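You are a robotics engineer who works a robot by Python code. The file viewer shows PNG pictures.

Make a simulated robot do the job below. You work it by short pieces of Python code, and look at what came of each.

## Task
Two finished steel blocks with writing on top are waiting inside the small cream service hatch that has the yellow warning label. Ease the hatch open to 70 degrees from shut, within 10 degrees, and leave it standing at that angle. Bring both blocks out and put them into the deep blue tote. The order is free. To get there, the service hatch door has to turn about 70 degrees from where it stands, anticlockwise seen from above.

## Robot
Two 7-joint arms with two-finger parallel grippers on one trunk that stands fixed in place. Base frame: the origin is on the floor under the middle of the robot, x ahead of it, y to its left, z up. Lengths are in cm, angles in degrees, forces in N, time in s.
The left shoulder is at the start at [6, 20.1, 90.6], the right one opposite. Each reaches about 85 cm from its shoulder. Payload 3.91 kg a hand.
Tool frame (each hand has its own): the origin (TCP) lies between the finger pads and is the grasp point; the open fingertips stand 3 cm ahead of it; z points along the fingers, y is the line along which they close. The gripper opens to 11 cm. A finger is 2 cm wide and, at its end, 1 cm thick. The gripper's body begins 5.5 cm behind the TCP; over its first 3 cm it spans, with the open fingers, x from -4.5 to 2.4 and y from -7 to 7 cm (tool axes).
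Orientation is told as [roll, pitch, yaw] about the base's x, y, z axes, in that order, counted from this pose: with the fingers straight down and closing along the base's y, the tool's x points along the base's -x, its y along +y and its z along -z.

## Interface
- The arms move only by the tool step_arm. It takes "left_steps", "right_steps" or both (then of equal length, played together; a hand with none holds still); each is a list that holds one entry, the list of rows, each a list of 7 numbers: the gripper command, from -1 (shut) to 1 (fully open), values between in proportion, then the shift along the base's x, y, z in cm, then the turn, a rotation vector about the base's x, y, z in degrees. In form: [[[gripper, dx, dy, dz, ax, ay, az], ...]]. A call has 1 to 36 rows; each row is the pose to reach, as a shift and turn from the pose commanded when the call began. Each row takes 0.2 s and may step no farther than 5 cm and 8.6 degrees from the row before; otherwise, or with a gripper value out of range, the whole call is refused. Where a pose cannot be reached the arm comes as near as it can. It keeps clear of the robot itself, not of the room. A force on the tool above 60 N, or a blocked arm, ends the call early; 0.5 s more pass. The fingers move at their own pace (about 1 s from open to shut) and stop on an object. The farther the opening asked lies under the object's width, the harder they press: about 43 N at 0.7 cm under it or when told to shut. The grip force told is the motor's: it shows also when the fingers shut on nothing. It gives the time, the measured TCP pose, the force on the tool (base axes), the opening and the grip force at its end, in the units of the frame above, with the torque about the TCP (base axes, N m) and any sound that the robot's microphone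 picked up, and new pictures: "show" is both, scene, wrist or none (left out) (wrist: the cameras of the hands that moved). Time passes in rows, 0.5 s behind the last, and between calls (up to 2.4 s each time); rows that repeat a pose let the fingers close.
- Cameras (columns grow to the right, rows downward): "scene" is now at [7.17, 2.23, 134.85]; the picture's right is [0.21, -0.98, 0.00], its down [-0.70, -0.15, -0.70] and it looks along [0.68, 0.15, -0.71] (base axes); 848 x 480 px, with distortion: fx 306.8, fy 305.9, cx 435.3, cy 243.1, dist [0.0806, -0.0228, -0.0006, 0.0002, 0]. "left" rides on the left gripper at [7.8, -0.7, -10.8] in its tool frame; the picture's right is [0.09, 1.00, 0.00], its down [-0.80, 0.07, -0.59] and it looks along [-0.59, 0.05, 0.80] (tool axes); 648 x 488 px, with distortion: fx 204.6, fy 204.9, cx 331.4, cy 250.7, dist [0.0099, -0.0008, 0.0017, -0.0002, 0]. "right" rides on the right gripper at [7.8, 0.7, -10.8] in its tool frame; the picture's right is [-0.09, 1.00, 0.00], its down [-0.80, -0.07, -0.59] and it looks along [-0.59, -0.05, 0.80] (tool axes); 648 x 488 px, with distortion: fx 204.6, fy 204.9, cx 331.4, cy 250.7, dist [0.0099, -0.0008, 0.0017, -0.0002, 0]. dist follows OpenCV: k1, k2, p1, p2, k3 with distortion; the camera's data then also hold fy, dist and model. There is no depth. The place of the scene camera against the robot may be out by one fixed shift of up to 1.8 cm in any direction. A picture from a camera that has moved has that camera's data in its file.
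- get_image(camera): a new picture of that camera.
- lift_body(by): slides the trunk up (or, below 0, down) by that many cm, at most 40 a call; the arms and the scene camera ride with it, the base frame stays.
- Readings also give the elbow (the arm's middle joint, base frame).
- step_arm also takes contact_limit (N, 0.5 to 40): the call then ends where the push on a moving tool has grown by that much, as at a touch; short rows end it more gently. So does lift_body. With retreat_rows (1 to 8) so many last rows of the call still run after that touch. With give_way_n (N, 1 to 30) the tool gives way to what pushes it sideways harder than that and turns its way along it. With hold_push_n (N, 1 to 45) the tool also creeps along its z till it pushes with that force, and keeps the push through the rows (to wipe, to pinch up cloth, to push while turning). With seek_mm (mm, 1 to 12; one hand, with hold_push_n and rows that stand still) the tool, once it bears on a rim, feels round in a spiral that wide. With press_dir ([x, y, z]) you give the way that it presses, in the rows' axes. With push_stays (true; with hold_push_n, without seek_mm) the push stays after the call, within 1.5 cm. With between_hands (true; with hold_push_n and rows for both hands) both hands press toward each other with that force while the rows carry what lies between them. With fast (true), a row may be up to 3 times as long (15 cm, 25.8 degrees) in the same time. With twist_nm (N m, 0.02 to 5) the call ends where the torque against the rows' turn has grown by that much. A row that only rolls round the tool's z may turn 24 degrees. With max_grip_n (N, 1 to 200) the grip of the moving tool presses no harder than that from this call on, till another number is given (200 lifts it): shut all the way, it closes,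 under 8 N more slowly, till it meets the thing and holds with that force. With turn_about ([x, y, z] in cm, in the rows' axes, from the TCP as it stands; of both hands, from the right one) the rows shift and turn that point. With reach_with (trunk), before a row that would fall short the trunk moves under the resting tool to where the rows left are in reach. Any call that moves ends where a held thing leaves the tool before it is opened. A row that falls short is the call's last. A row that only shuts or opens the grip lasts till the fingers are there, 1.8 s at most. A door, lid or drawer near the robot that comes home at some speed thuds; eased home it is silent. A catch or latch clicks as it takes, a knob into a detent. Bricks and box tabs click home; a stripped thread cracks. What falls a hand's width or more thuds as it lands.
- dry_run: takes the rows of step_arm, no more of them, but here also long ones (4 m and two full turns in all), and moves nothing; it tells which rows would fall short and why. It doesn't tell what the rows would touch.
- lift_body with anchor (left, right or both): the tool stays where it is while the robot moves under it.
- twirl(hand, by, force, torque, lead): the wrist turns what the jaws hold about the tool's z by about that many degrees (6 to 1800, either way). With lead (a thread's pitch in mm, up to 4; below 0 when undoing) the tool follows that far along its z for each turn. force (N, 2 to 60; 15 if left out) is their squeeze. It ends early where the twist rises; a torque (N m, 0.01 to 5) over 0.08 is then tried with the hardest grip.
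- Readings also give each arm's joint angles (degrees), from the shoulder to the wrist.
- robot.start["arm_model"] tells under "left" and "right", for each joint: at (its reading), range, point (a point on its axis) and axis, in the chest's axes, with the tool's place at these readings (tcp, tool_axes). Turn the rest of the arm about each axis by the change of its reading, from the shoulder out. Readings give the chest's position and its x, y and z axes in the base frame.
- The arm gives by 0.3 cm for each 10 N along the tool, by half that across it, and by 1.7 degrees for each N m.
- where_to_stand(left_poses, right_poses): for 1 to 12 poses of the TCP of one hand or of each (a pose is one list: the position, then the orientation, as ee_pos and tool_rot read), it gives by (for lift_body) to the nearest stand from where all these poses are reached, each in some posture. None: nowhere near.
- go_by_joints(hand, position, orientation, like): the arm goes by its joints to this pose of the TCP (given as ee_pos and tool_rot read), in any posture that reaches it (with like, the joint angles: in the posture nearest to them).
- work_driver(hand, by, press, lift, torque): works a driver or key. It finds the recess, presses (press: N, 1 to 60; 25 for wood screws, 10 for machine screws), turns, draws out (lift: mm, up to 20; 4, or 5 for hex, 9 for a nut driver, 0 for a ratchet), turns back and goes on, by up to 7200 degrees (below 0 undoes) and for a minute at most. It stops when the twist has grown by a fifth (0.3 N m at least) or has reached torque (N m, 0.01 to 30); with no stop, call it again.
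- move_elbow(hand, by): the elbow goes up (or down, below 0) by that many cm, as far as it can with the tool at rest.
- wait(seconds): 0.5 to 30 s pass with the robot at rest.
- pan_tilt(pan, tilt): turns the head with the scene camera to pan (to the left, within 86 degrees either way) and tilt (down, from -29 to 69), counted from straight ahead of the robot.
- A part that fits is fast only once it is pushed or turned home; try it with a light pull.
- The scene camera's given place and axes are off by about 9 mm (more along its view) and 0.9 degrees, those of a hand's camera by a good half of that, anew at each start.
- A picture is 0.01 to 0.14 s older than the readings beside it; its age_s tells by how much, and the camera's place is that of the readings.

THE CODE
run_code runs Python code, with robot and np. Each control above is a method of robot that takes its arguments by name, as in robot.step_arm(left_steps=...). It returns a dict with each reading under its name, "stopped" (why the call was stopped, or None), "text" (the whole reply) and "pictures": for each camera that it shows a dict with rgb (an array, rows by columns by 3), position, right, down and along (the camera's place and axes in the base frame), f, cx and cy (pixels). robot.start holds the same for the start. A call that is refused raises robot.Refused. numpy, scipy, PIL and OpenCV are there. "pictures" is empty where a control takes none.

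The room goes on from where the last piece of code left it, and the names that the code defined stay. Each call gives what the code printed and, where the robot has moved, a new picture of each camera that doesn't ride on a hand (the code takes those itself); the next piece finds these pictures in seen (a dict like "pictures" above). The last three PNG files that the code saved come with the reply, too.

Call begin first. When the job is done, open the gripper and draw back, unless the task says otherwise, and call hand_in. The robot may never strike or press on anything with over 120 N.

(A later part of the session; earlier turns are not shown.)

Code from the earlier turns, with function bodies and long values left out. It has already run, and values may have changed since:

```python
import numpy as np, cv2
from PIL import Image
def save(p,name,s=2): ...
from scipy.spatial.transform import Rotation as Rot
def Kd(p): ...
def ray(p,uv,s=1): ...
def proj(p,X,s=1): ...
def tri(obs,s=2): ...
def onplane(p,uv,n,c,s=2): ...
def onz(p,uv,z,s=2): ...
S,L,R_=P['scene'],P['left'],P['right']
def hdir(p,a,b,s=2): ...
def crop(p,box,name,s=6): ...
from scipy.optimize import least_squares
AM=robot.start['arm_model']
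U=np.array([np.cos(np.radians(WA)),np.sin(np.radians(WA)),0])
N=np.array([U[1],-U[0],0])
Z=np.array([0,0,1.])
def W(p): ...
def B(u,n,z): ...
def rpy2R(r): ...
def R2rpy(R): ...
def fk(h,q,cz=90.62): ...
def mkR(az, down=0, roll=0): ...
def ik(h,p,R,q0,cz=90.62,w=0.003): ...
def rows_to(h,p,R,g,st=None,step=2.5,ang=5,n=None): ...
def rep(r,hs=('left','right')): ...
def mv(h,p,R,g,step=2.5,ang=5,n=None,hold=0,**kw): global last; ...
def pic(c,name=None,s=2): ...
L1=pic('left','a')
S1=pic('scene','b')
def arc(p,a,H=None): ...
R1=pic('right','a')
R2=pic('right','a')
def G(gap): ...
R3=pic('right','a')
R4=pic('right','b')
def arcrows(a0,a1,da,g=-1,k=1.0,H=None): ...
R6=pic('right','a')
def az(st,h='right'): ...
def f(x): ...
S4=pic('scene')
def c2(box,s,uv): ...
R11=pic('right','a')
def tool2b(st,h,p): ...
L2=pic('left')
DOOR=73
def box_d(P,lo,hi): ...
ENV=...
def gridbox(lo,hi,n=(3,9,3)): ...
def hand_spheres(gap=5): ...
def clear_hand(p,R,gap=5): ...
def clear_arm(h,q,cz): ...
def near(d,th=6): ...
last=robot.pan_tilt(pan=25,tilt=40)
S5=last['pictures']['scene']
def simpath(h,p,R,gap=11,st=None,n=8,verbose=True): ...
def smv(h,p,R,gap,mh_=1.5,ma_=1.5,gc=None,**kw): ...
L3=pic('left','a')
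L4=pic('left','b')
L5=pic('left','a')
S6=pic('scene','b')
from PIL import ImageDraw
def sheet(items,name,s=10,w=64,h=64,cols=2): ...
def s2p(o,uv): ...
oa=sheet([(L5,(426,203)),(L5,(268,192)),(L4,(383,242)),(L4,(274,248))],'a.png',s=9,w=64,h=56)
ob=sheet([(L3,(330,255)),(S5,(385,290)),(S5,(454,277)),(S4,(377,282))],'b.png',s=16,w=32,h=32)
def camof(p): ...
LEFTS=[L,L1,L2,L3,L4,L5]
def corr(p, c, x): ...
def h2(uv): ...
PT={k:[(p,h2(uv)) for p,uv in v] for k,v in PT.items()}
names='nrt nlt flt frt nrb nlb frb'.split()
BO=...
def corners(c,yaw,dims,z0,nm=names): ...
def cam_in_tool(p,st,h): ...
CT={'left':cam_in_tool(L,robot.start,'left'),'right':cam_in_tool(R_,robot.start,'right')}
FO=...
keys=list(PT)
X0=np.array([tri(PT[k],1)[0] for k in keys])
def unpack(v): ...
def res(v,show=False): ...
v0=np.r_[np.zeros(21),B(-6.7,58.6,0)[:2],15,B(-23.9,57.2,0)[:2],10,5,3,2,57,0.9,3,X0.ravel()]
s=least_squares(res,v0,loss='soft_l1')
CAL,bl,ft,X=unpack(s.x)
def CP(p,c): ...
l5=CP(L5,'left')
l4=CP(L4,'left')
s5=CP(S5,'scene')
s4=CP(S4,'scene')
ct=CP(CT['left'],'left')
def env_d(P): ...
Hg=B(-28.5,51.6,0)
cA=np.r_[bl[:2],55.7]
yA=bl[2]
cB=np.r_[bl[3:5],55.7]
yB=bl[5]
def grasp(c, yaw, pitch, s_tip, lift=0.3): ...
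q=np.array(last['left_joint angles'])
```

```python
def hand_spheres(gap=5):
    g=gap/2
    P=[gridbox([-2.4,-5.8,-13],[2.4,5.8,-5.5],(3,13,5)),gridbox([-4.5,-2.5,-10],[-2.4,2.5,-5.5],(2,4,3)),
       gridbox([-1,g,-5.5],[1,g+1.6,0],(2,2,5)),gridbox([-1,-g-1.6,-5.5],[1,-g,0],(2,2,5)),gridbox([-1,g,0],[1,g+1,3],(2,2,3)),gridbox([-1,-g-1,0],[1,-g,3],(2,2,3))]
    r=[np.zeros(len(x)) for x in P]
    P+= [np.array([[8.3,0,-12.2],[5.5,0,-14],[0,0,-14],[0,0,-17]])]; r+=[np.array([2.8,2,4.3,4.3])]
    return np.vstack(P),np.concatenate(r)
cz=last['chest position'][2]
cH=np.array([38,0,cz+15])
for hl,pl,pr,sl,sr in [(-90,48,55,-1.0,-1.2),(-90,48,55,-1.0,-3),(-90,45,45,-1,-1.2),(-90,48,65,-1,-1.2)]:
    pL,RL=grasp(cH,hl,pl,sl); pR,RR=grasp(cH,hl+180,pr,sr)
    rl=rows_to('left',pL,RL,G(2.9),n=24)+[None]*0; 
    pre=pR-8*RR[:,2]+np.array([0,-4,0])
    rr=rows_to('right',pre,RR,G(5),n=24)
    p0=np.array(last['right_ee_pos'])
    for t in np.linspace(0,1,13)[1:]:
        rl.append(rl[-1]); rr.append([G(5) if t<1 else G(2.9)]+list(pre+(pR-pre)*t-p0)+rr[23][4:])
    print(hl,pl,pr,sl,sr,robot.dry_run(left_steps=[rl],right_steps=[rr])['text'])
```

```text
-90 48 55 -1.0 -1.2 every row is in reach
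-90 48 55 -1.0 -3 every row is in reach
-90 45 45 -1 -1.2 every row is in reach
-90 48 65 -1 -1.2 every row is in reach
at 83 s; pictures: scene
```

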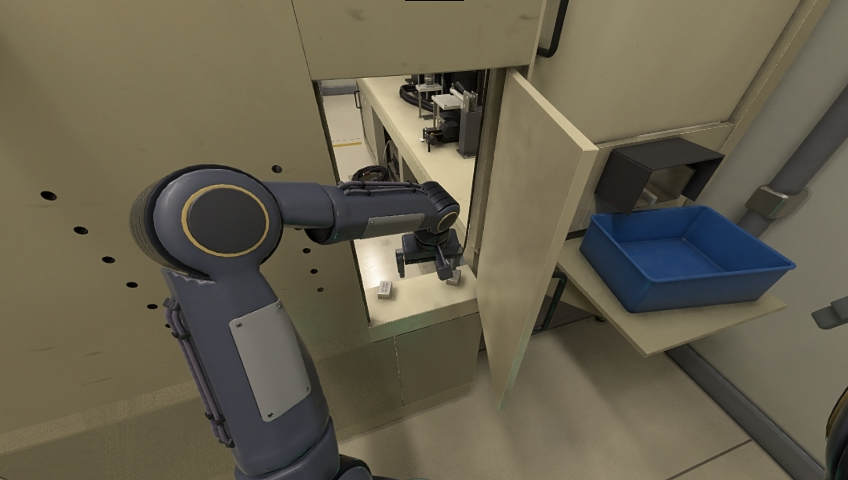

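```python
last=robot.lift_body(by=-8,anchor='left'); rep(last)
print(near(clear_arm('left',last['left_joint angles'],last['chest position'][2])))
pg,Rg=grasp(cB,yB,48,-1.0)
pre=pg-4*Rg[:,2]+Z*1.5
mv('left',last['left_ee_pos'],rpy2R(last['left_tool_rot']),G(5.5),n=1,hold=3)
smv('left',pre,Rg,5.5,step=0.6,ang=2,contact_limit=6)
L6=pic('left'); LEFTS.append(L6)
def overlay(p,c,polys,name,s=2,box=None):
    q=CP(p,c); im=Image.fromarray(p['rgb'].astype(np.uint8)); x0=y0=0
    if box: im=im.crop(box); x0,y0=box[:2]
    im=im.resize((im.width*s,im.height*s),Image.BICUBIC); d=ImageDraw.Draw(im)
    for P_ in polys:
        for u in proj(q,P_,s)-np.array([x0,y0])*s: d.ellipse([u[0]-2,u[1]-2,u[0]+2,u[1]+2],fill=(255,0,0))
    im.save(name+'.png')
dims=bl[6:9]
overlay(L6,'left',[corners(cB[:2],yB,dims,55.8)],'a')
```

```text
t 84.9 stopped None chestz 60.57
left p [49.16, 27.25, 66.98] W [-14.83  54.22  66.98] z [ 0.25  0.19 -0.95] x [-0.75 -0.58 -0.31] F [-1.3, 0.1, -0.7] M [0.0, 0.02, -0.01] gap 11.0 0.2 
   q [6.5, 14.5, 18.9, 89.6, -39.8, 71.5, 57.9] elbowW [13.13 33.04 90.85]
right p [48.03, -32.96, 77.97] W [-57.13  11.35  77.97] z [ 0.24  0.09 -0.97] x [-0.91 -0.33 -0.26] F [-0.9, 0.1, 0.1] M [-0.02, -0.04, -0.03] gap 11.04 0.0 
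   q [-48.5, 34.9, -97.1, 66.0, -146.1, -93.5, 123.9] elbowW [-24.5    2.17  91.68]
{'wallL': 3.5, 'door': 5.1}
t 86.7 stopped None chestz 60.57
left p [49.18, 27.2, 66.94] W [-14.88  54.19  66.94] z [ 0.25  0.19 -0.95] x [-0.75 -0.58 -0.31] F [-0.3, 0.3, -0.4] M [0.0, 0.01, 0.0] gap 5.52 0.0 
   q [6.4, 14.5, 18.9, 89.8, -39.9, 71.4, 58.1] elbowW [13.14 32.67 91.13]
  >> left joints allow a turn about the tool's z of: [240.0, -120.0]
sim hand {'jambR': 4.5, 'sill': 4.6, 'door': 2.2} arm {'wallL': 4.0, 'door': 4.8} q [  7.  11.  18. 110. -65.  35.  59.] e 0.0
t 91.7 stopped None chestz 60.57
left p [52.16, 23.27, 63.25] W [-19.78  53.58  63.25] z [ 0.66  0.11 -0.74] x [-0.73 -0.12 -0.67] F [0.1, 0.5, -0.3] M [0.01, 0.01, 0.01] gap 5.52 0.0 
   q [5.9, 11.0, 17.5, 110.5, -65.1, 34.8, 59.8] elbowW [14.45 31.26 91.87]
  >> left joints allow a turn about the tool's z of: [230.0, -110.0]
   actual arm clearance {'door': 5.3}
at 92 s; pictures: scene, a.png
```

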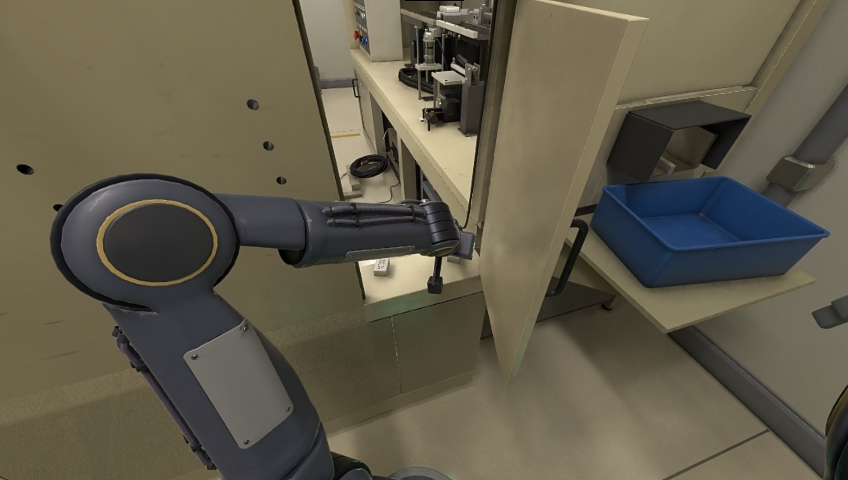

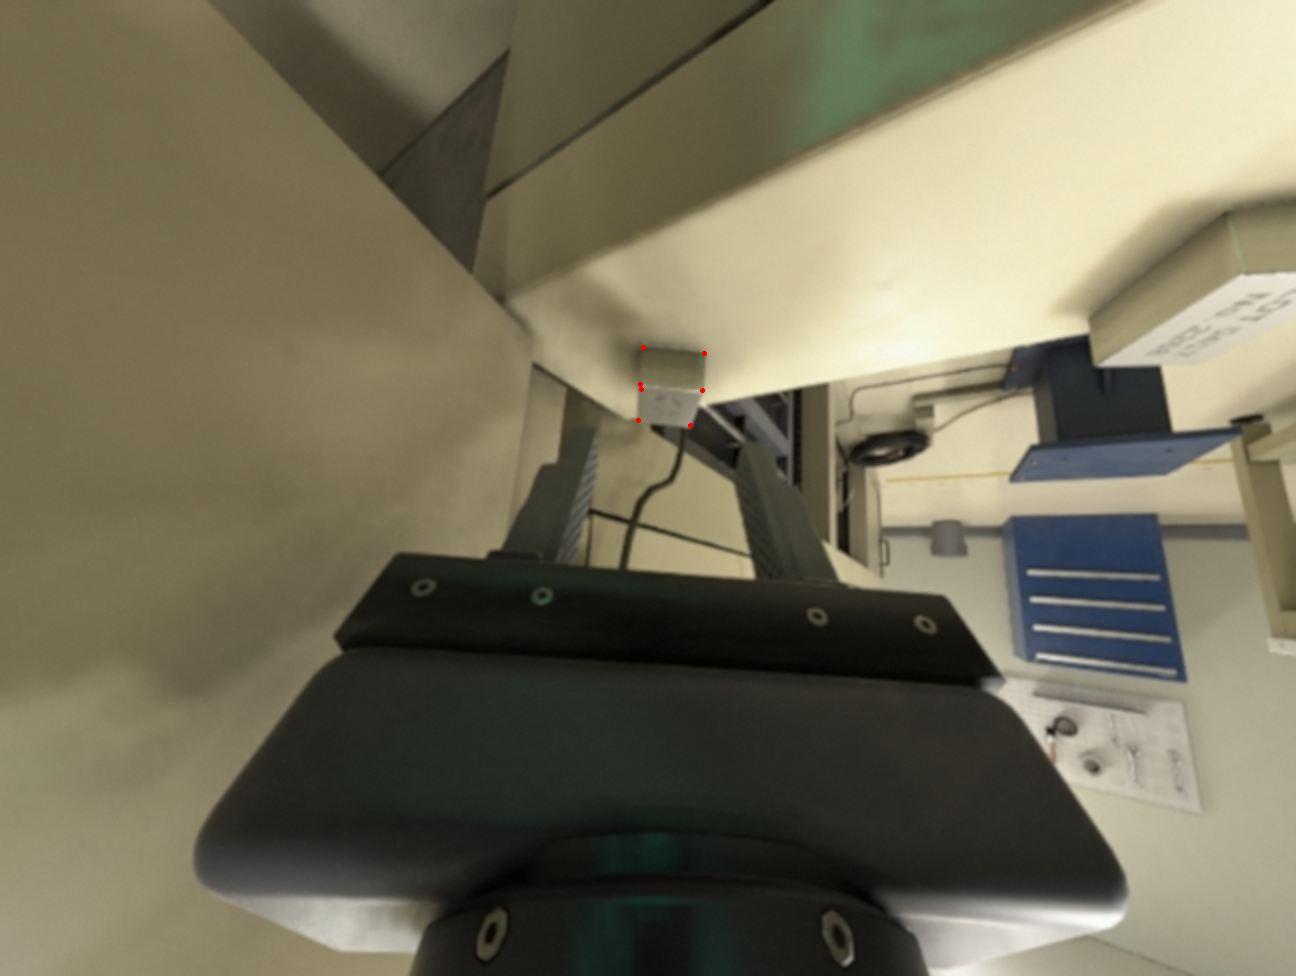

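```python
smv('left',pg+Z*0.5,Rg,5.0,mh_=0.3,step=0.4,contact_limit=4)
L7=pic('left'); LEFTS.append(L7)
overlay(L7,'left',[corners(cB[:2],yB,dims,55.8)],'a',s=6,box=(240,150,440,300))
```

```text
sim hand {'jambR': 3.2, 'sill': 0.7, 'door': 1.4} arm {'wallL': 5.0, 'door': 4.5} q [  6.  18.  14. 109. -74.  31.  67.] e 0.0
t 94.5 stopped None chestz 60.57
left p [54.9, 23.64, 59.36] W [-21.42  55.8   59.36] z [ 0.66  0.11 -0.74] x [-0.73 -0.12 -0.67] F [0.3, -0.2, 0.5] M [0.02, 0.01, 0.03] gap 5.01 0.0 
   q [5.5, 18.2, 13.9, 108.9, -74.3, 30.8, 67.5] elbowW [11.62 34.51 90.21]
  >> left joints allow a turn about the tool's z of: [240.0, -110.0]
   actual arm clearance {'wallL': 5.2, 'door': 4.5}
at 95 s; pictures: scene, a.png
```

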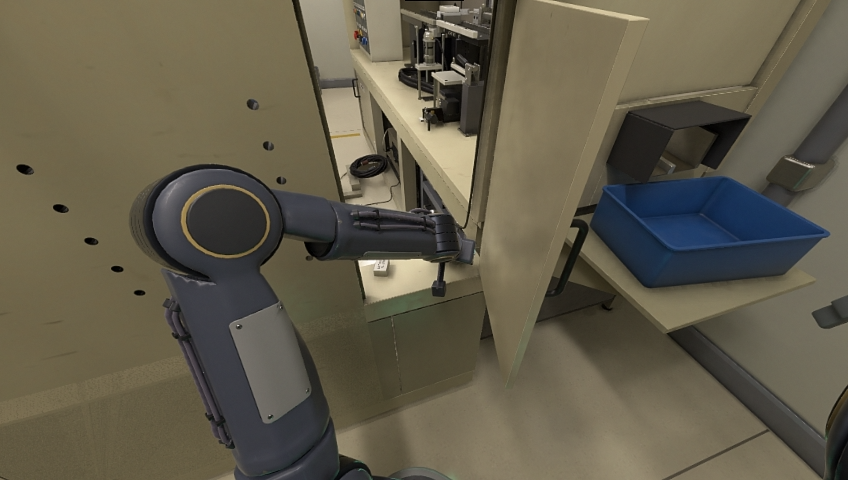

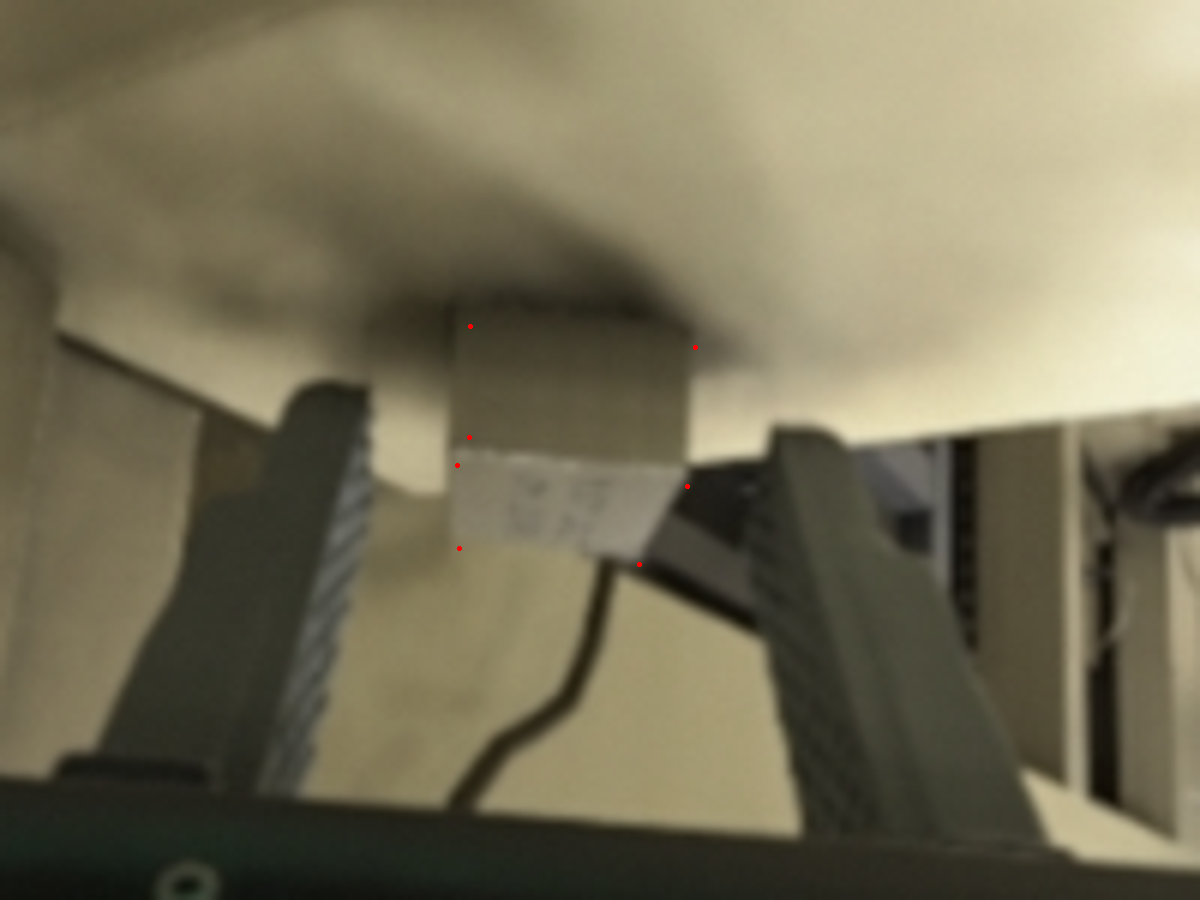

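```python
def rel(h,d,g,n=1,hold=0,rv=(0,0,0),**kw):
    global last
    rows=[[g]+list(np.array(d,float)*k/n)+list(np.array(rv,float)*k/n) for k in range(1,n+1)]; rows+=[rows[-1]]*hold
    last=robot.step_arm(**{h+'_steps':[rows]},**kw); rep(last,(h,)); return last
rel('left',[0,0,-1.4],G(5),n=14,contact_limit=3)
```

```text
t 97.2 stopped stopped in row 11 (left hand): the force on the tool changed by as much as was asked; the commanded pose now lies on the row's line, as far along as the tool got chestz 60.57
left p [54.95, 23.63, 58.35] W [-21.47  55.83  58.35] z [ 0.66  0.11 -0.74] x [-0.73 -0.12 -0.67] F [-0.7, 0.4, -0.3] M [-0.03, 0.01, 0.0] gap 5.01 0.0 
   q [5.3, 19.1, 13.1, 109.4, -76.7, 30.0, 69.9] elbowW [10.99 34.45 90.07]
  >> left joints allow a turn about the tool's z of: [240.0, -100.0]
  >> stopped in row 11 (left hand): the force on the tool changed by as much as was asked; the commanded pose now lies on the row's line, as far along as the tool got
at 97 s; pictures: scene
```

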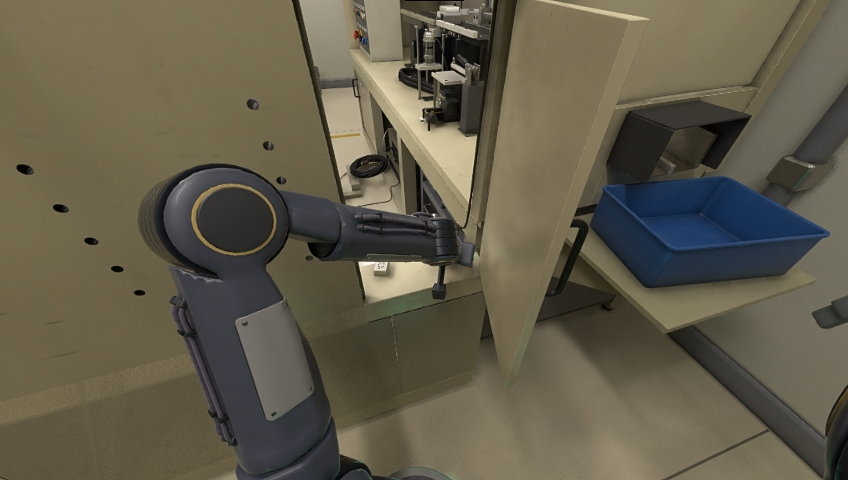

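```python
rel('left',[0,0,0.2],G(5),n=1)
L8=pic('left'); st8=last
rel('left',[0,0,0],-1,hold=3,max_grip_n=45)
L9=pic('left')
oa=sheet([(L8,(334,228)),(L9,(334,228))],'a.png',s=8,w=96,h=80)
```

```text
t 97.8 stopped None chestz 60.57
left p [54.91, 23.45, 58.63] W [-21.57  55.68  58.63] z [ 0.66  0.11 -0.74] x [-0.73 -0.12 -0.67] F [-0.3, -0.1, 0.1] M [0.05, 0.0, 0.02] gap 5.01 0.1 
   q [5.2, 18.9, 13.2, 109.3, -76.3, 30.2, 69.6] elbowW [11.08 34.15 90.24]
  >> left joints allow a turn about the tool's z of: [240.0, -220.0]
t 99.2 stopped None chestz 60.57
left p [54.89, 23.48, 58.66] W [-21.53  55.68  58.66] z [ 0.66  0.11 -0.75] x [-0.74 -0.12 -0.67] F [-0.4, -0.4, 0.3] M [0.03, 0.0, -0.01] gap 2.92 42.8 
   q [5.3, 18.9, 13.3, 109.3, -75.9, 30.2, 69.2] elbowW [11.01 34.38 90.33]
  >> left joints allow a turn about the tool's z of: [240.0, -220.0]
at 99 s; pictures: scene, a.png
```

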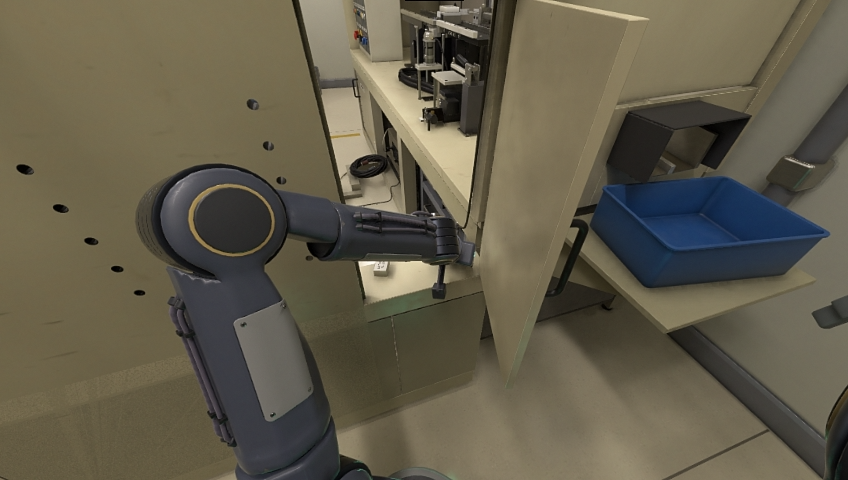

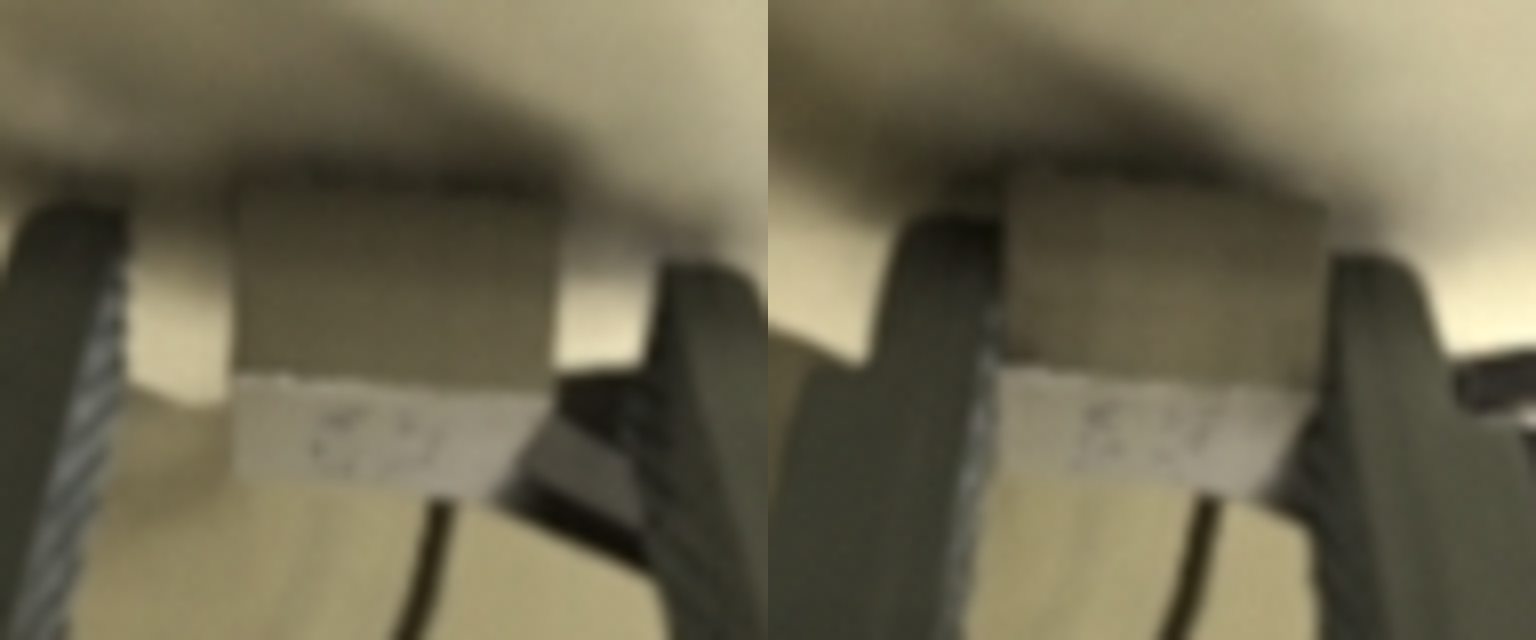

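```python
stG=last
rel('left',Z*3+B(0.7,-0.5,0),-1,n=8,hold=4,contact_limit=12)
L10=pic('left')
oa=sheet([(L9,(334,228)),(L10,(334,228))],'a.png',s=8,w=96,h=80)
```

```text
t 101.8 stopped None chestz 60.57
left p [53.89, 23.71, 61.59] W [-20.67  55.13  61.59] z [ 0.66  0.11 -0.75] x [-0.74 -0.12 -0.67] F [-0.3, -0.2, -1.6] M [-0.06, 0.05, 0.01] gap 2.92 42.9 
   q [6.0, 14.9, 15.6, 108.3, -67.6, 33.1, 61.1] elbowW [12.55 33.03 90.9 ]
  >> left joints allow a turn about the tool's z of: [230.0, -110.0]
at 102 s; pictures: scene, a.png
```

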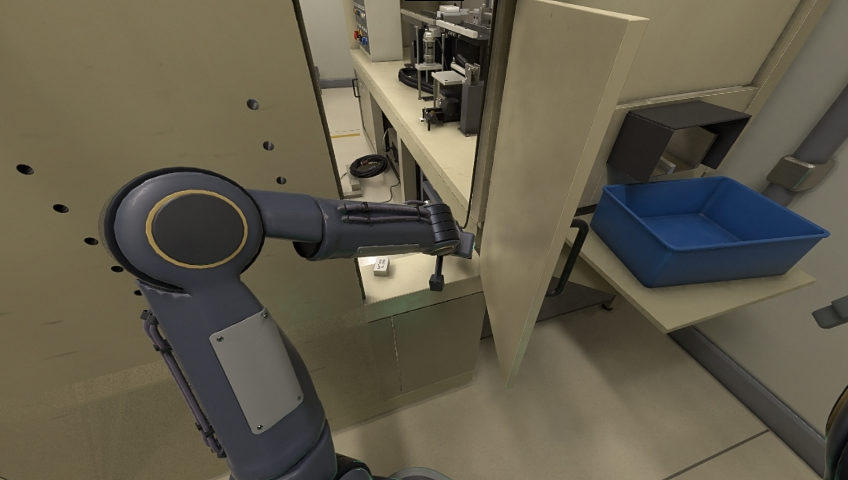

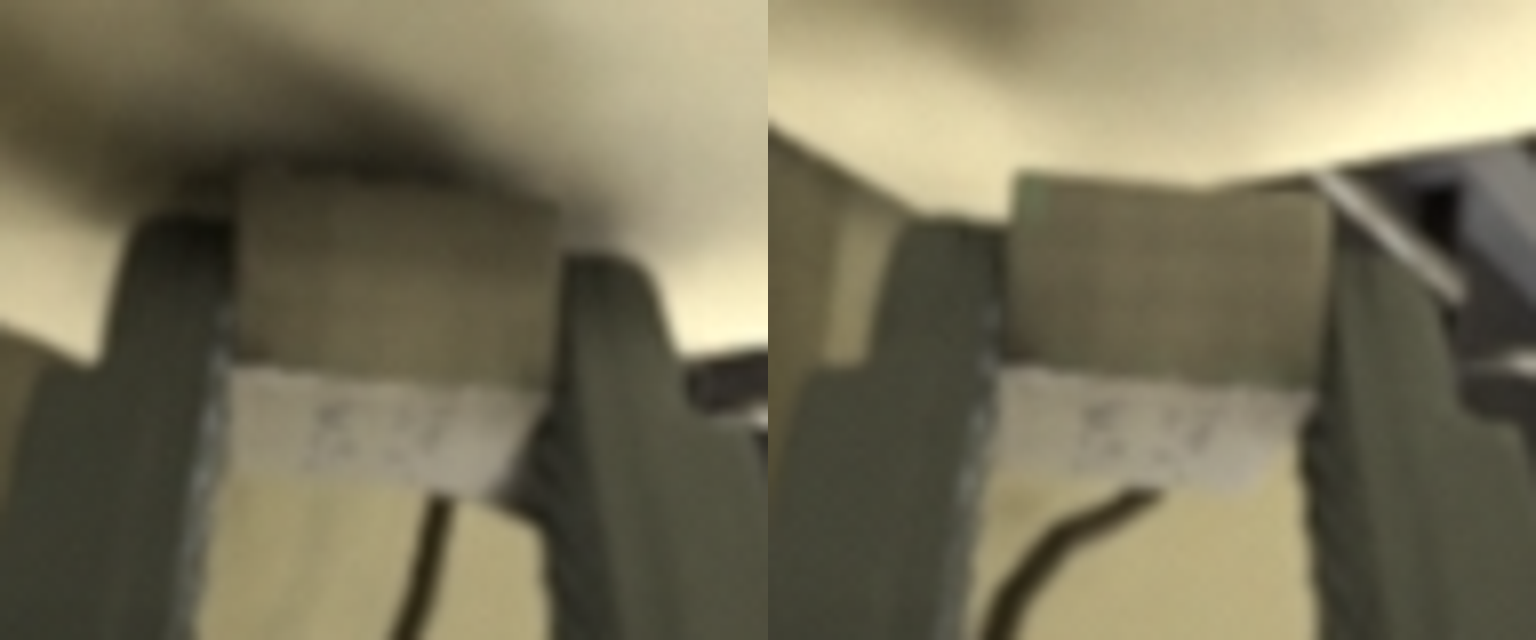

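```python
r=smv('left',B(-14,47,67),Rg,2.9,gc=-1,step=0.8,ang=2,contact_limit=8)
if r and not r['stopped']: r=smv('left',B(-11,40,78),mkR(5,48,180),2.9,gc=-1,step=0.8,ang=2)
q=last['left_joint angles']
for c in (60.6,80,100,106):
    p,R,_=fk('left',q,c); print(c,near(clear_arm('left',q,c),8),near(clear_hand(p,R,3),8), near(clear_arm('right',last['right_joint angles'],c),8))
```

```text
sim hand {'jambR': 5.5, 'sill': 3.7, 'door': 2.4} arm {'door': 5.5} q [  4.  -6.  19. 121. -52.  38.  51.] e 0.0
t 107.0 stopped None chestz 60.57
left p [43.53, 22.77, 66.96] W [-14.11  47.06  66.96] z [ 0.66  0.11 -0.74] x [-0.73 -0.11 -0.67] F [0.4, -0.2, -2.5] M [-0.04, 0.07, 0.02] gap 2.92 42.8 
   q [3.7, -6.2, 18.5, 120.6, -52.1, 38.4, 51.1] elbowW [20.81 23.77 92.13]
  >> left joints allow a turn about the tool's z of: [220.0, -120.0]
   actual arm clearance {}
sim hand {} arm {} q [ -6. -20.  21. 111. -34.  60.  35.] e 0.0
t 110.7 stopped None chestz 60.57
left p [36.27, 20.13, 78.14] W [-10.92  40.02  78.14] z [ 0.67  0.06 -0.74] x [-0.74 -0.07 -0.67] F [-0.3, -0.1, -2.2] M [-0.02, 0.05, 0.02] gap 2.92 43.2 
   q [-5.3, -20.2, 21.9, 111.4, -33.5, 60.2, 35.1] elbowW [26.75 18.38 89.92]
  >> left joints allow a turn about the tool's z of: [220.0, -170.0]
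   actual arm clearance {}
60.6 {} {'door': 7.1} {}
80 {} {'door': 7.1} {}
100 {} {'top': 6.3} {}
106 {} {'top': 6.3} {}
at 111 s; pictures: scene
```

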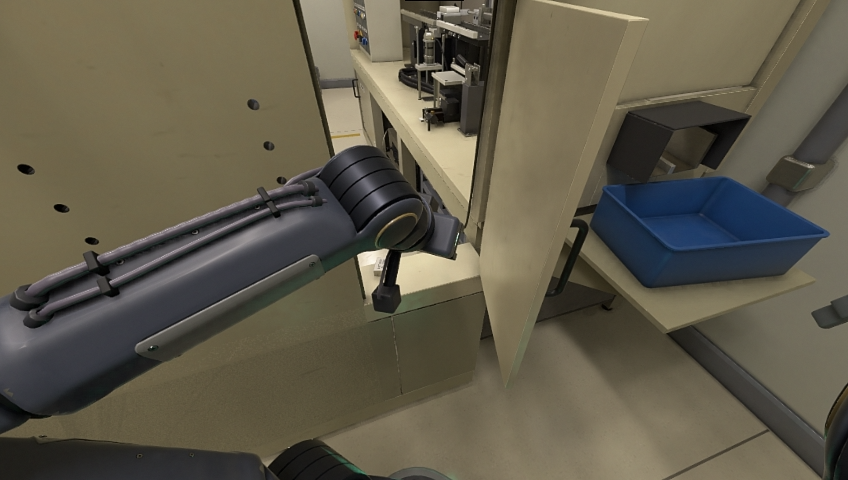

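```python
last=robot.lift_body(by=20); rep(last,('left',))
last=robot.lift_body(by=20); rep(last)
last=robot.pan_tilt(pan=0,tilt=45)
cz=last['chest position'][2]
cH=np.array([36,-4,116.0]); HL=-80
pL,RL=grasp(cH,HL,48,-1.0); pR,RR=grasp(cH,HL+180,55,-1.2)
simpath('left',pL,RL,3)
for q0 in [last['right_joint angles'],[-15.7,29.6,27.1,77.2,-27.9,90.3,120]]:
    qq,e=ik('right',pR,RR,np.array(q0),cz); print(qq.round(0),e,fk('right',qq,cz)[2][[3,5]])
simpath('right',pR,RR,5)
# tote placing poses
for pit in (55,):
  for hd in (-56,-20,30):
    pT,RT=grasp(np.array([78,-24,60.5]),hd,pit,-1.2)
    for c in (70,80):
      for q0 in [last['right_joint angles'],[-15.7,29.6,27.1,77.2,-27.9,90.3,0]]:
        qq,e=ik('right',pT,RT,np.array(q0),c); print(hd,c,qq.round(0),round(e,2),fk('right',qq,c)[2][[3,5]].round(0).tolist())
```

```text
t 113.7 stopped None chestz 80.42
left p [36.4, 20.14, 98.03] W [-11.01  40.12  98.03] z [ 0.67  0.06 -0.74] x [-0.74 -0.07 -0.67] F [0.2, -0.1, -1.5] M [-0.01, 0.04, -0.04] gap 2.92 42.2 
   q [-4.5, -20.1, 22.6, 111.1, -33.2, 60.3, 34.9] elbowW [ 26.8   18.27 110.15]
t 116.6 stopped None chestz 100.46
left p [36.45, 20.12, 117.96] W [-11.06  40.14 117.96] z [ 0.67  0.06 -0.74] x [-0.74 -0.07 -0.67] F [0.5, -0.5, -2.3] M [-0.05, 0.07, -0.03] gap 2.92 42.6 
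   q [-4.4, -20.2, 22.4, 111.4, -33.2, 60.0, 34.8] elbowW [ 27.13  18.44 130.01]
right p [48.11, -32.9, 117.92] W [-57.15  11.45 117.92] z [ 0.24  0.09 -0.97] x [-0.91 -0.33 -0.26] F [-1.0, 0.1, -0.2] M [0.01, 0.0, -0.02] gap 11.04 0.1 
   q [-48.4, 35.0, -97.0, 66.0, -146.0, -93.6, 123.9] elbowW [-24.45   2.37 131.55]
sim hand {} arm {} q [-26.   4.   9.  95.  14.  64. -50.] e 0.0
[ -81.   18.  -76.   84. -148.  -95.   88.] 0.0014991568563806584 [[  7.55 -21.6  134.21]
 [ 38.54 -18.4  135.99]]
[ 27.  57. 119.  84. -46. 105. -20.] 0.003584012072470338 [[ 31.4  -38.47 113.19]
 [ 38.53 -18.39 135.99]]
sim hand {} arm {} q [ -83.   22.  -83.   84. -143.  -97.   85.] e 0.0
-56 70 [-38.  88. -99.  76. -90. -46. 171.] 15.65 [[33.0, -1.0, 78.0], [57.0, -21.0, 77.0]]
-56 70 [-10.  82.   1.   3. -53.  82.  64.] 0.22 [[39.0, -16.0, 76.0], [70.0, -12.0, 80.0]]
-56 80 [-35.  88. -82.  76. -90. -29. 171.] 14.37 [[34.0, -3.0, 88.0], [57.0, -20.0, 77.0]]
-56 80 [ -7.  85.  -2.  16. -51.  70.  74.] 0.01 [[39.0, -17.0, 84.0], [70.0, -12.0, 80.0]]
-20 70 [ -28.   89. -111.   52.  -90.  -63.  171.] 0.97 [[36.0, -6.0, 76.0], [63.0, -20.0, 80.0]]
-20 70 [ -4.  58.   1.  49. -45.  48.  42.] 0.0 [[34.0, -25.0, 88.0], [64.0, -19.0, 80.0]]
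-20 80 [ -26.   96. -102.   54.  -91.  -52.  171.] 0.3 [[36.0, -5.0, 82.0], [64.0, -19.0, 80.0]]
-20 80 [ -4.  65.  -5.  52. -45.  36.  48.] 0.0 [[37.0, -23.0, 94.0], [64.0, -19.0, 80.0]]
30 70 [ -11.   69.  -65.   39. -110.  -65.  118.] 0.0 [[37.0, -19.0, 84.0], [65.0, -31.0, 80.0]]
30 70 [ 16.  61.  30.  39. -28.  55. -32.] 0.0 [[34.0, -33.0, 83.0], [65.0, -31.0, 80.0]]
30 80 [  -8.   76.  -62.   43. -104.  -57.  110.] 0.0 [[38.0, -19.0, 90.0], [65.0, -31.0, 80.0]]
30 80 [ 20.  68.  30.  43. -30.  44. -34.] 0.0 [[35.0, -35.0, 88.0], [65.0, -31.0, 80.0]]
at 118 s; pictures: scene
```

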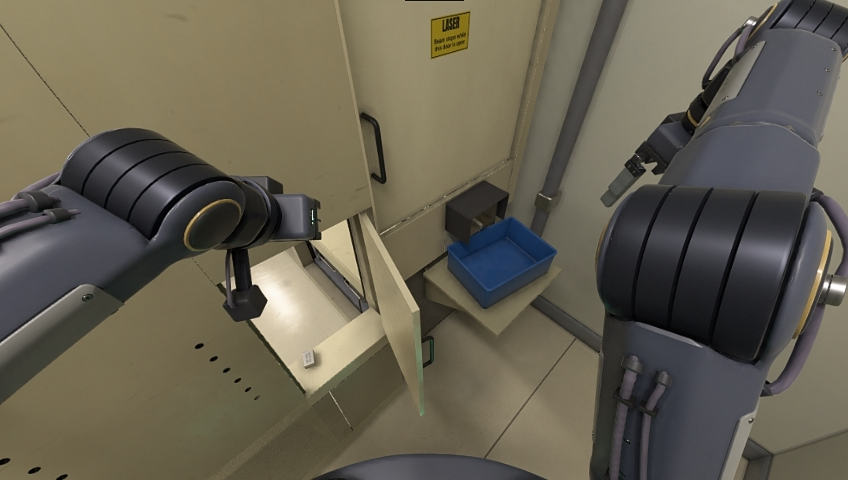

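```python
TC=np.array([[61.29,-15.1],[78.78,-3.05],[77.37,-39.52],[94.53,-27.42]]); tc=TC.mean(0)
ta=(TC[2]-TC[0]+TC[3]-TC[1])/2; tb=(TC[1]-TC[0]+TC[3]-TC[2])/2; print(tc,np.linalg.norm(ta),np.linalg.norm(tb),np.degrees(np.arctan2(ta[1],ta[0])),np.degrees(np.arctan2(tb[1],tb[0])))
TA=np.radians(-55.9); ta=np.array([np.cos(TA),np.sin(TA),0]); tb=np.array([-ta[1],ta[0],0]); tc=np.r_[tc,0]
def T(P): P=P-tc; return np.stack([P@ta,P@tb,P[...,2]],-1)
def TB(a,b,z): return tc+a*ta+b*tb+z*Z
_env0=env_d
def env_d(P):
    o=_env0(P); Pt=T(P); ha,hb=13.6,9.3
    o['tote']=np.min([box_d(Pt,np.array(lo),np.array(hi)) for lo,hi in [([-ha-1.8,-hb-1.8,59],[-ha,hb+1.8,71.3]),([ha,-hb-1.8,59],[ha+1.8,hb+1.8,71.3]),([-ha,-hb-1.8,59],[ha,-hb,71.3]),([-ha,hb,59],[ha,hb+1.8,71.3])]],0)
    return o
def grasp(c,yaw,pitch,s_tip,lift=0.3,roll=180):
    R=mkR(yaw,pitch,roll); f=np.array([np.cos(np.radians(yaw)),np.sin(np.radians(yaw)),0])
    tip=c+f*s_tip+Z*(lift+0.9*np.cos(np.radians(pitch)))
    return tip-2.9*R[:,2],R
Ph,rh=hand_spheres(4.5)
for roll in (180,0):
  for pit in (45,50,55,60,70,80):
    best=[]
    for hd in range(-55,60,10):
      for a in np.arange(-9,10,2.):
        for b in np.arange(-5,6,1.5):
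          p,R=grasp(TB(a,b,60.1),hd,pit,-1.3,roll=roll); w=p-20.5*R[:,2]; reach=np.linalg.norm(w[:2]-[6,-20.1])
          if reach>62: continue
          d=env_d(p+Ph@R.T); c=min((d[k]-rh).min() for k in('tote','chute'))
          best.append((round(c,1),hd,a,b,round(reach,1)))
    best.sort(reverse=True); print(roll,pit,[tuple(float(x) for x in t) for t in best[:3]])
```

```text
[ 77.99 -21.27] 29.127362565120798 21.117794629174707 -56.88006163111847 34.87532834460218
180 45 [(0.0, -15.0, 3.0, 5.5, 61.1), (-0.5, -25.0, 7.0, 2.5, 61.8), (-0.5, -25.0, 5.0, 2.5, 60.8)]
180 50 [(-0.7, 35.0, 5.0, -2.0, 61.8), (-0.7, 35.0, 3.0, -2.0, 60.3), (-0.7, 35.0, 1.0, -2.0, 58.9)]
180 55 [(-0.7, 45.0, -5.0, 2.5, 61.1), (-0.7, 45.0, -7.0, 2.5, 59.9), (-0.7, 45.0, -9.0, 2.5, 58.7)]
180 60 [(-0.1, 45.0, -5.0, 1.0, 61.1), (-0.1, 45.0, -7.0, 1.0, 59.8), (-0.1, 35.0, -3.0, 1.0, 60.7)]
180 70 [(0.9, 35.0, -5.0, -0.5, 61.2), (0.8, 35.0, -7.0, -0.5, 60.0), (0.3, 25.0, -3.0, -0.5, 61.5)]
180 80 [(0.3, 35.0, -5.0, -3.5, 61.9), (0.3, 35.0, -7.0, -3.5, 60.8), (0.0, 25.0, -7.0, -2.0, 61.6)]
0 45 [(0.1, -5.0, 5.0, 5.5, 61.6), (0.1, -5.0, 3.0, 5.5, 60.5), (0.1, -5.0, 1.0, 5.5, 59.4)]
0 50 [(0.4, 5.0, 3.0, 5.5, 62.0), (0.4, 5.0, 1.0, 5.5, 60.8), (0.4, -5.0, 3.0, 5.5, 62.0)]
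0 55 [(0.6, 5.0, 1.0, 4.0, 61.2), (0.6, 5.0, -1.0, 4.0, 60.1), (0.5, -5.0, 1.0, 4.0, 61.2)]
0 60 [(0.5, -5.0, 1.0, 2.5, 61.7), (0.5, -5.0, -1.0, 2.5, 60.6), (0.5, -25.0, 1.0, 1.0, 61.7)]
0 70 [(0.0, -25.0, -3.0, -0.5, 61.7), (-0.1, -5.0, -3.0, 1.0, 61.9), (-0.2, -15.0, -3.0, -0.5, 61.0)]
0 80 [(-0.4, 35.0, -5.0, -3.5, 61.9), (-0.4, 35.0, -7.0, -3.5, 60.8), (-0.7, 35.0, -9.0, -3.5, 59.7)]
at 118 s; pictures: none, as the robot has not moved
```

```python
def hand_spheres(gap=5):
    g=gap/2
    P=[gridbox([-2.4,-5.7,-7.8],[2.4,5.7,-5.5],(3,13,3)),gridbox([-2.6,-5.3,-10.8],[2.6,5.3,-7.8],(3,13,3)),gridbox([-4.5,-2.5,-10],[-2.4,2.5,-5.5],(2,4,3)),
       gridbox([-1,g,-5.5],[1,g+1.6,0],(2,2,5)),gridbox([-1,-g-1.6,-5.5],[1,-g,0],(2,2,5)),gridbox([-1,g,0],[1,g+1,3],(2,2,3)),gridbox([-1,-g-1,0],[1,-g,3],(2,2,3))]
    r=[np.zeros(len(x)) for x in P]
    P+= [np.array([[8.3,0,-12.0],[5.5,0,-13],[0,0,-13],[0,0,-17]])]; r+=[np.array([2.6,1.5,3.7,3.9])]
    return np.vstack(P),np.concatenate(r)
def env_d(P):
    o=_env0(P); Pt=T(P); ha,hb=13.9,9.9
    o['tote']=np.min([box_d(Pt,np.array(lo),np.array(hi)) for lo,hi in [([-ha-1.2,-hb-1.2,59],[-ha,hb+1.2,71.3]),([ha,-hb-1.2,59],[ha+1.2,hb+1.2,71.3]),([-ha,-hb-1.2,59],[ha,-hb,71.3]),([-ha,hb,59],[ha,hb+1.2,71.3])]],0)
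    return o
Ph,rh=hand_spheres(4.2)
m=AM['right']; print(np.linalg.norm(np.subtract(m['point'][3],m['point'][1])),np.linalg.norm(np.subtract(m['point'][5],m['point'][3])))
for roll in (180,0):
  for pit in (45,50,55,60,65,70,75,80):
    best=[]
    for hd in range(-55,100,10):
      for a in np.arange(-9,10,2.):
        for b in np.arange(-5,7,1.):
          p,R=grasp(TB(a,b,60.2),hd,pit,-1.3,roll=roll); w=p-20.5*R[:,2]; reach=np.linalg.norm(w[:2]-[6,-20.1])
          if reach>63.3 or reach<58: continue
          d=env_d(p+Ph@R.T); c=min((d[k]-rh).min() for k in('tote','chute'))
          best.append((round(c,1),hd,a,b,round(reach,1)))
    best.sort(reverse=True); print(roll,pit,[tuple(float(x) for x in t) for t in best[:3]])
```

```text
33.800183431454926 31.206002627699686
180 45 [(1.4, -35.0, 9.0, 1.0, 63.3), (1.4, -35.0, 7.0, 1.0, 62.2), (1.2, -25.0, 7.0, 3.0, 62.3)]
180 50 [(0.6, -35.0, 7.0, 0.0, 62.6), (0.5, -25.0, 5.0, 3.0, 62.6), (0.4, -25.0, 7.0, 2.0, 62.8)]
180 55 [(0.8, -25.0, 5.0, 2.0, 63.1), (0.7, -35.0, 5.0, 0.0, 62.8), (0.2, -15.0, 3.0, 4.0, 62.8)]
180 60 [(0.2, 45.0, -3.0, 1.0, 62.4), (0.2, 45.0, -5.0, 1.0, 61.1), (0.2, 45.0, -7.0, 1.0, 59.8)]
180 65 [(0.7, 35.0, -1.0, 0.0, 62.6), (0.7, 35.0, -3.0, 0.0, 61.4), (0.7, 35.0, -5.0, 0.0, 60.1)]
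180 70 [(0.9, 35.0, -1.0, -1.0, 63.3), (0.9, 35.0, -3.0, -1.0, 62.0), (0.9, 35.0, -5.0, -1.0, 60.8)]
180 75 [(1.0, 35.0, -3.0, -2.0, 62.8), (1.0, 35.0, -5.0, -2.0, 61.6), (1.0, 35.0, -7.0, -2.0, 60.4)]
180 80 [(1.3, 35.0, -5.0, -2.0, 63.2), (1.2, 45.0, -7.0, -2.0, 62.6), (1.2, 35.0, -7.0, -2.0, 62.0)]
0 45 [(1.7, -5.0, 7.0, 6.0, 63.1), (1.5, -15.0, 9.0, 4.0, 63.1), (1.5, -15.0, 7.0, 4.0, 62.0)]
0 50 [(1.5, 5.0, 5.0, 5.0, 62.8), (1.5, 5.0, 3.0, 5.0, 61.6), (1.4, -45.0, 5.0, -1.0, 62.7)]
0 55 [(1.4, 5.0, 3.0, 4.0, 62.4), (1.2, 15.0, 3.0, 4.0, 63.0), (1.2, 15.0, 1.0, 4.0, 61.7)]
0 60 [(1.2, 5.0, 3.0, 3.0, 63.3), (1.1, -15.0, 3.0, 2.0, 62.8), (1.1, -55.0, 1.0, -3.0, 63.0)]
0 65 [(1.1, -15.0, 1.0, 1.0, 62.6), (1.1, -55.0, -1.0, -3.0, 62.9), (0.9, -15.0, -1.0, 1.0, 61.5)]
0 70 [(0.9, -55.0, -3.0, -3.0, 62.9), (0.8, -35.0, -1.0, -1.0, 63.1), (0.7, -15.0, -1.0, 0.0, 62.5)]
0 75 [(0.7, -25.0, -3.0, -1.0, 62.9), (0.5, -55.0, -5.0, -3.0, 62.9), (0.4, -15.0, -3.0, 0.0, 63.3)]
0 80 [(0.3, -15.0, -5.0, -1.0, 63.3), (0.3, -45.0, -5.0, -3.0, 63.1), (0.2, -25.0, -5.0, -2.0, 62.8)]
at 118 s; pictures: none, as the robot has not moved
```

```python
cH=np.array([38,-3,115.0]); HL=-80; PR=68
pL,RL=grasp(cH,HL,48,-1.0); pR,RR=grasp(cH,HL+180,PR,-1.3)
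Rp=mkR(60,70,180); pp=np.array([45,-26,120.])
qq,e=ik('right',pp,Rp,np.array([5,20,20,90,-20,85,-50.]),cz); print(qq,e,fk('right',qq,cz)[2][[3,5]])
q2,e=ik('right',pR,RR,qq,cz); print(q2,e,fk('right',q2,cz)[2][[3,5]])
q0=np.array(last['right_joint angles'])
for t in np.linspace(0,1,9):
    q=q0+(qq-q0)*t;p,R,pts=fk('right',q,cz); print(p,pts[3],min(clear_hand(p,R,11).values()),min(clear_arm('right',q,cz).values()))
```

```text
[ 11.55   9.27  18.62  67.97  -6.59  93.69 -56.12] 0.0007760779438810189 [[ 11.3  -32.67 131.44]
 [ 41.5  -32.06 139.27]]
[ -5.24  15.16  32.34  78.06  -4.49  91.07 -62.54] 0.00026779496053827817 [[ 14.76 -30.64 131.4 ]
 [ 39.75 -12.9  137.34]]
[ 47.89 -33.07 118.05] [ 18.82 -16.15 131.47] 34.1 24.5
[ 58.58 -31.51 119.71] [ 19.4  -19.16 131.48] 33.3 25.3
[ 65.5  -32.42 125.11] [ 19.43 -22.07 131.42] 33.1 26.2
[ 68.07 -37.19 130.  ] [ 18.95 -24.77 131.35] 33.2 27.1
[ 67.15 -43.29 130.63] [ 18.02 -27.18 131.27] 37.7 27.8
[ 64.17 -46.37 126.67] [ 16.7  -29.23 131.23] 40.3 28.3
[ 59.89 -43.53 121.25] [ 15.08 -30.86 131.24] 37.4 28.6
[ 53.82 -35.48 118.37] [ 13.24 -32.01 131.3 ] 36.2 28.6
[ 45. -26. 120.] [ 11.3  -32.67 131.44] 28.0 28.6
at 118 s; pictures: none, as the robot has not moved
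```

```python
last=robot.go_by_joints(hand='right',position=list(pp),orientation=list(R2rpy(Rp)),like=list(qq)); rep(last,('right',))
r=smv('left',pL,RL,2.9,gc=-1,step=1.0,ang=2.5)
L11=pic('left','a')
```

```text
t 124.5 stopped None chestz 100.49
right p [45.05, -26.02, 119.94] W [-50.09  14.07 119.94] z [ 0.17  0.29 -0.94] x [-0.47 -0.82 -0.34] F [0.5, 0.0, -0.7] M [0.01, -0.01, 0.04] gap 11.04 0.1 
   q [8.2, 8.8, 14.5, 68.3, -6.0, 93.4, -56.7] elbowW [-30.96 -14.58 131.53]
sim hand {} arm {} q [-24.   6.   8.  94.  15.  64. -54.] e 0.0
t 132.5 stopped None chestz 100.52
left p [37.36, -0.09, 118.11] W [-26.16  26.68 118.11] z [ 0.11 -0.66 -0.74] x [-0.13  0.73 -0.67] F [-0.5, 1.3, -1.6] M [0.05, 0.01, -0.01] gap 2.92 43.1 
   q [-26.6, 5.2, 4.9, 94.2, 16.0, 64.3, -54.7] elbowW [ 15.64  27.35 132.41]
  >> left joints allow a turn about the tool's z of: [120.0, -230.0]
   actual arm clearance {}
at 133 s; pictures: scene, a.png
```

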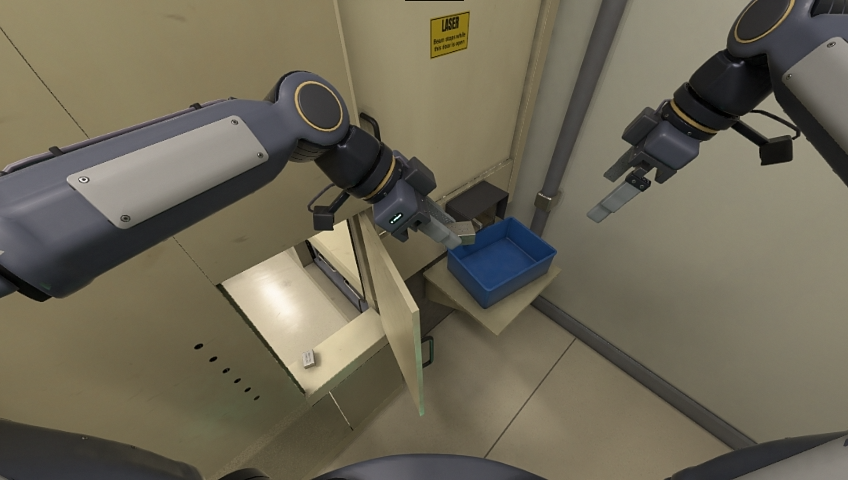

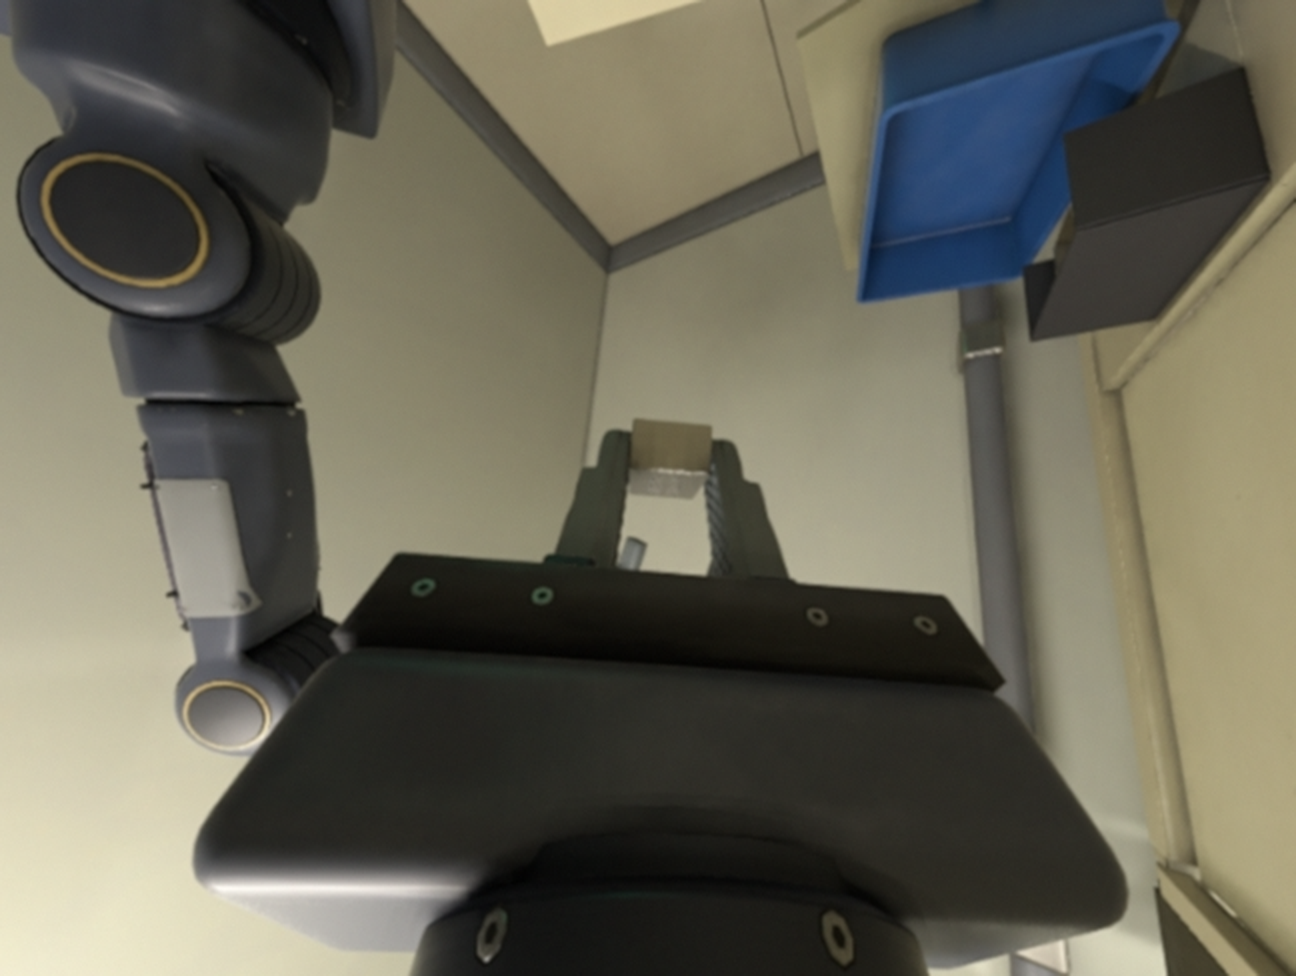

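```python
fH=np.array([np.cos(np.radians(HL)),np.sin(np.radians(HL)),0]); lH=np.array([-fH[1],fH[0],0])
mv('right',pR+5*fH,RR,G(5.5),step=1.0,ang=2.5)
Ra=pic('right');La=pic('left');Sa=pic('scene'); sta=last
dims=np.array([4.45,3.0,1.92])
C0=corners(cH[:2],HL,dims,cH[2],'nrt nlt flt frt nrb nlb frb flb'.split())
overlay(Ra,'right',[C0],'a',s=6,box=(240,160,440,310))
overlay(La,'left',[C0],'b',s=6,box=(240,160,440,310))
overlay(Sa,'scene',[C0],'c',s=6,box=(380,130,580,280))
```

```text
t 136.4 stopped None chestz 100.52
right p [39.21, -10.22, 118.33] W [-34.7   20.92 118.33] z [-0.06  0.36 -0.93] x [ 0.16 -0.92 -0.37] F [-0.1, -0.1, 0.5] M [0.0, 0.01, 0.01] gap 5.5 0.1 
   q [-2.9, 11.7, 25.5, 78.1, -2.2, 94.0, -71.3] elbowW [-31.22 -12.61 131.76]
  >> right joints allow a turn about the tool's z of: [250.0, -140.0]
at 136 s; pictures: scene, a.png, b.png, c.png
```

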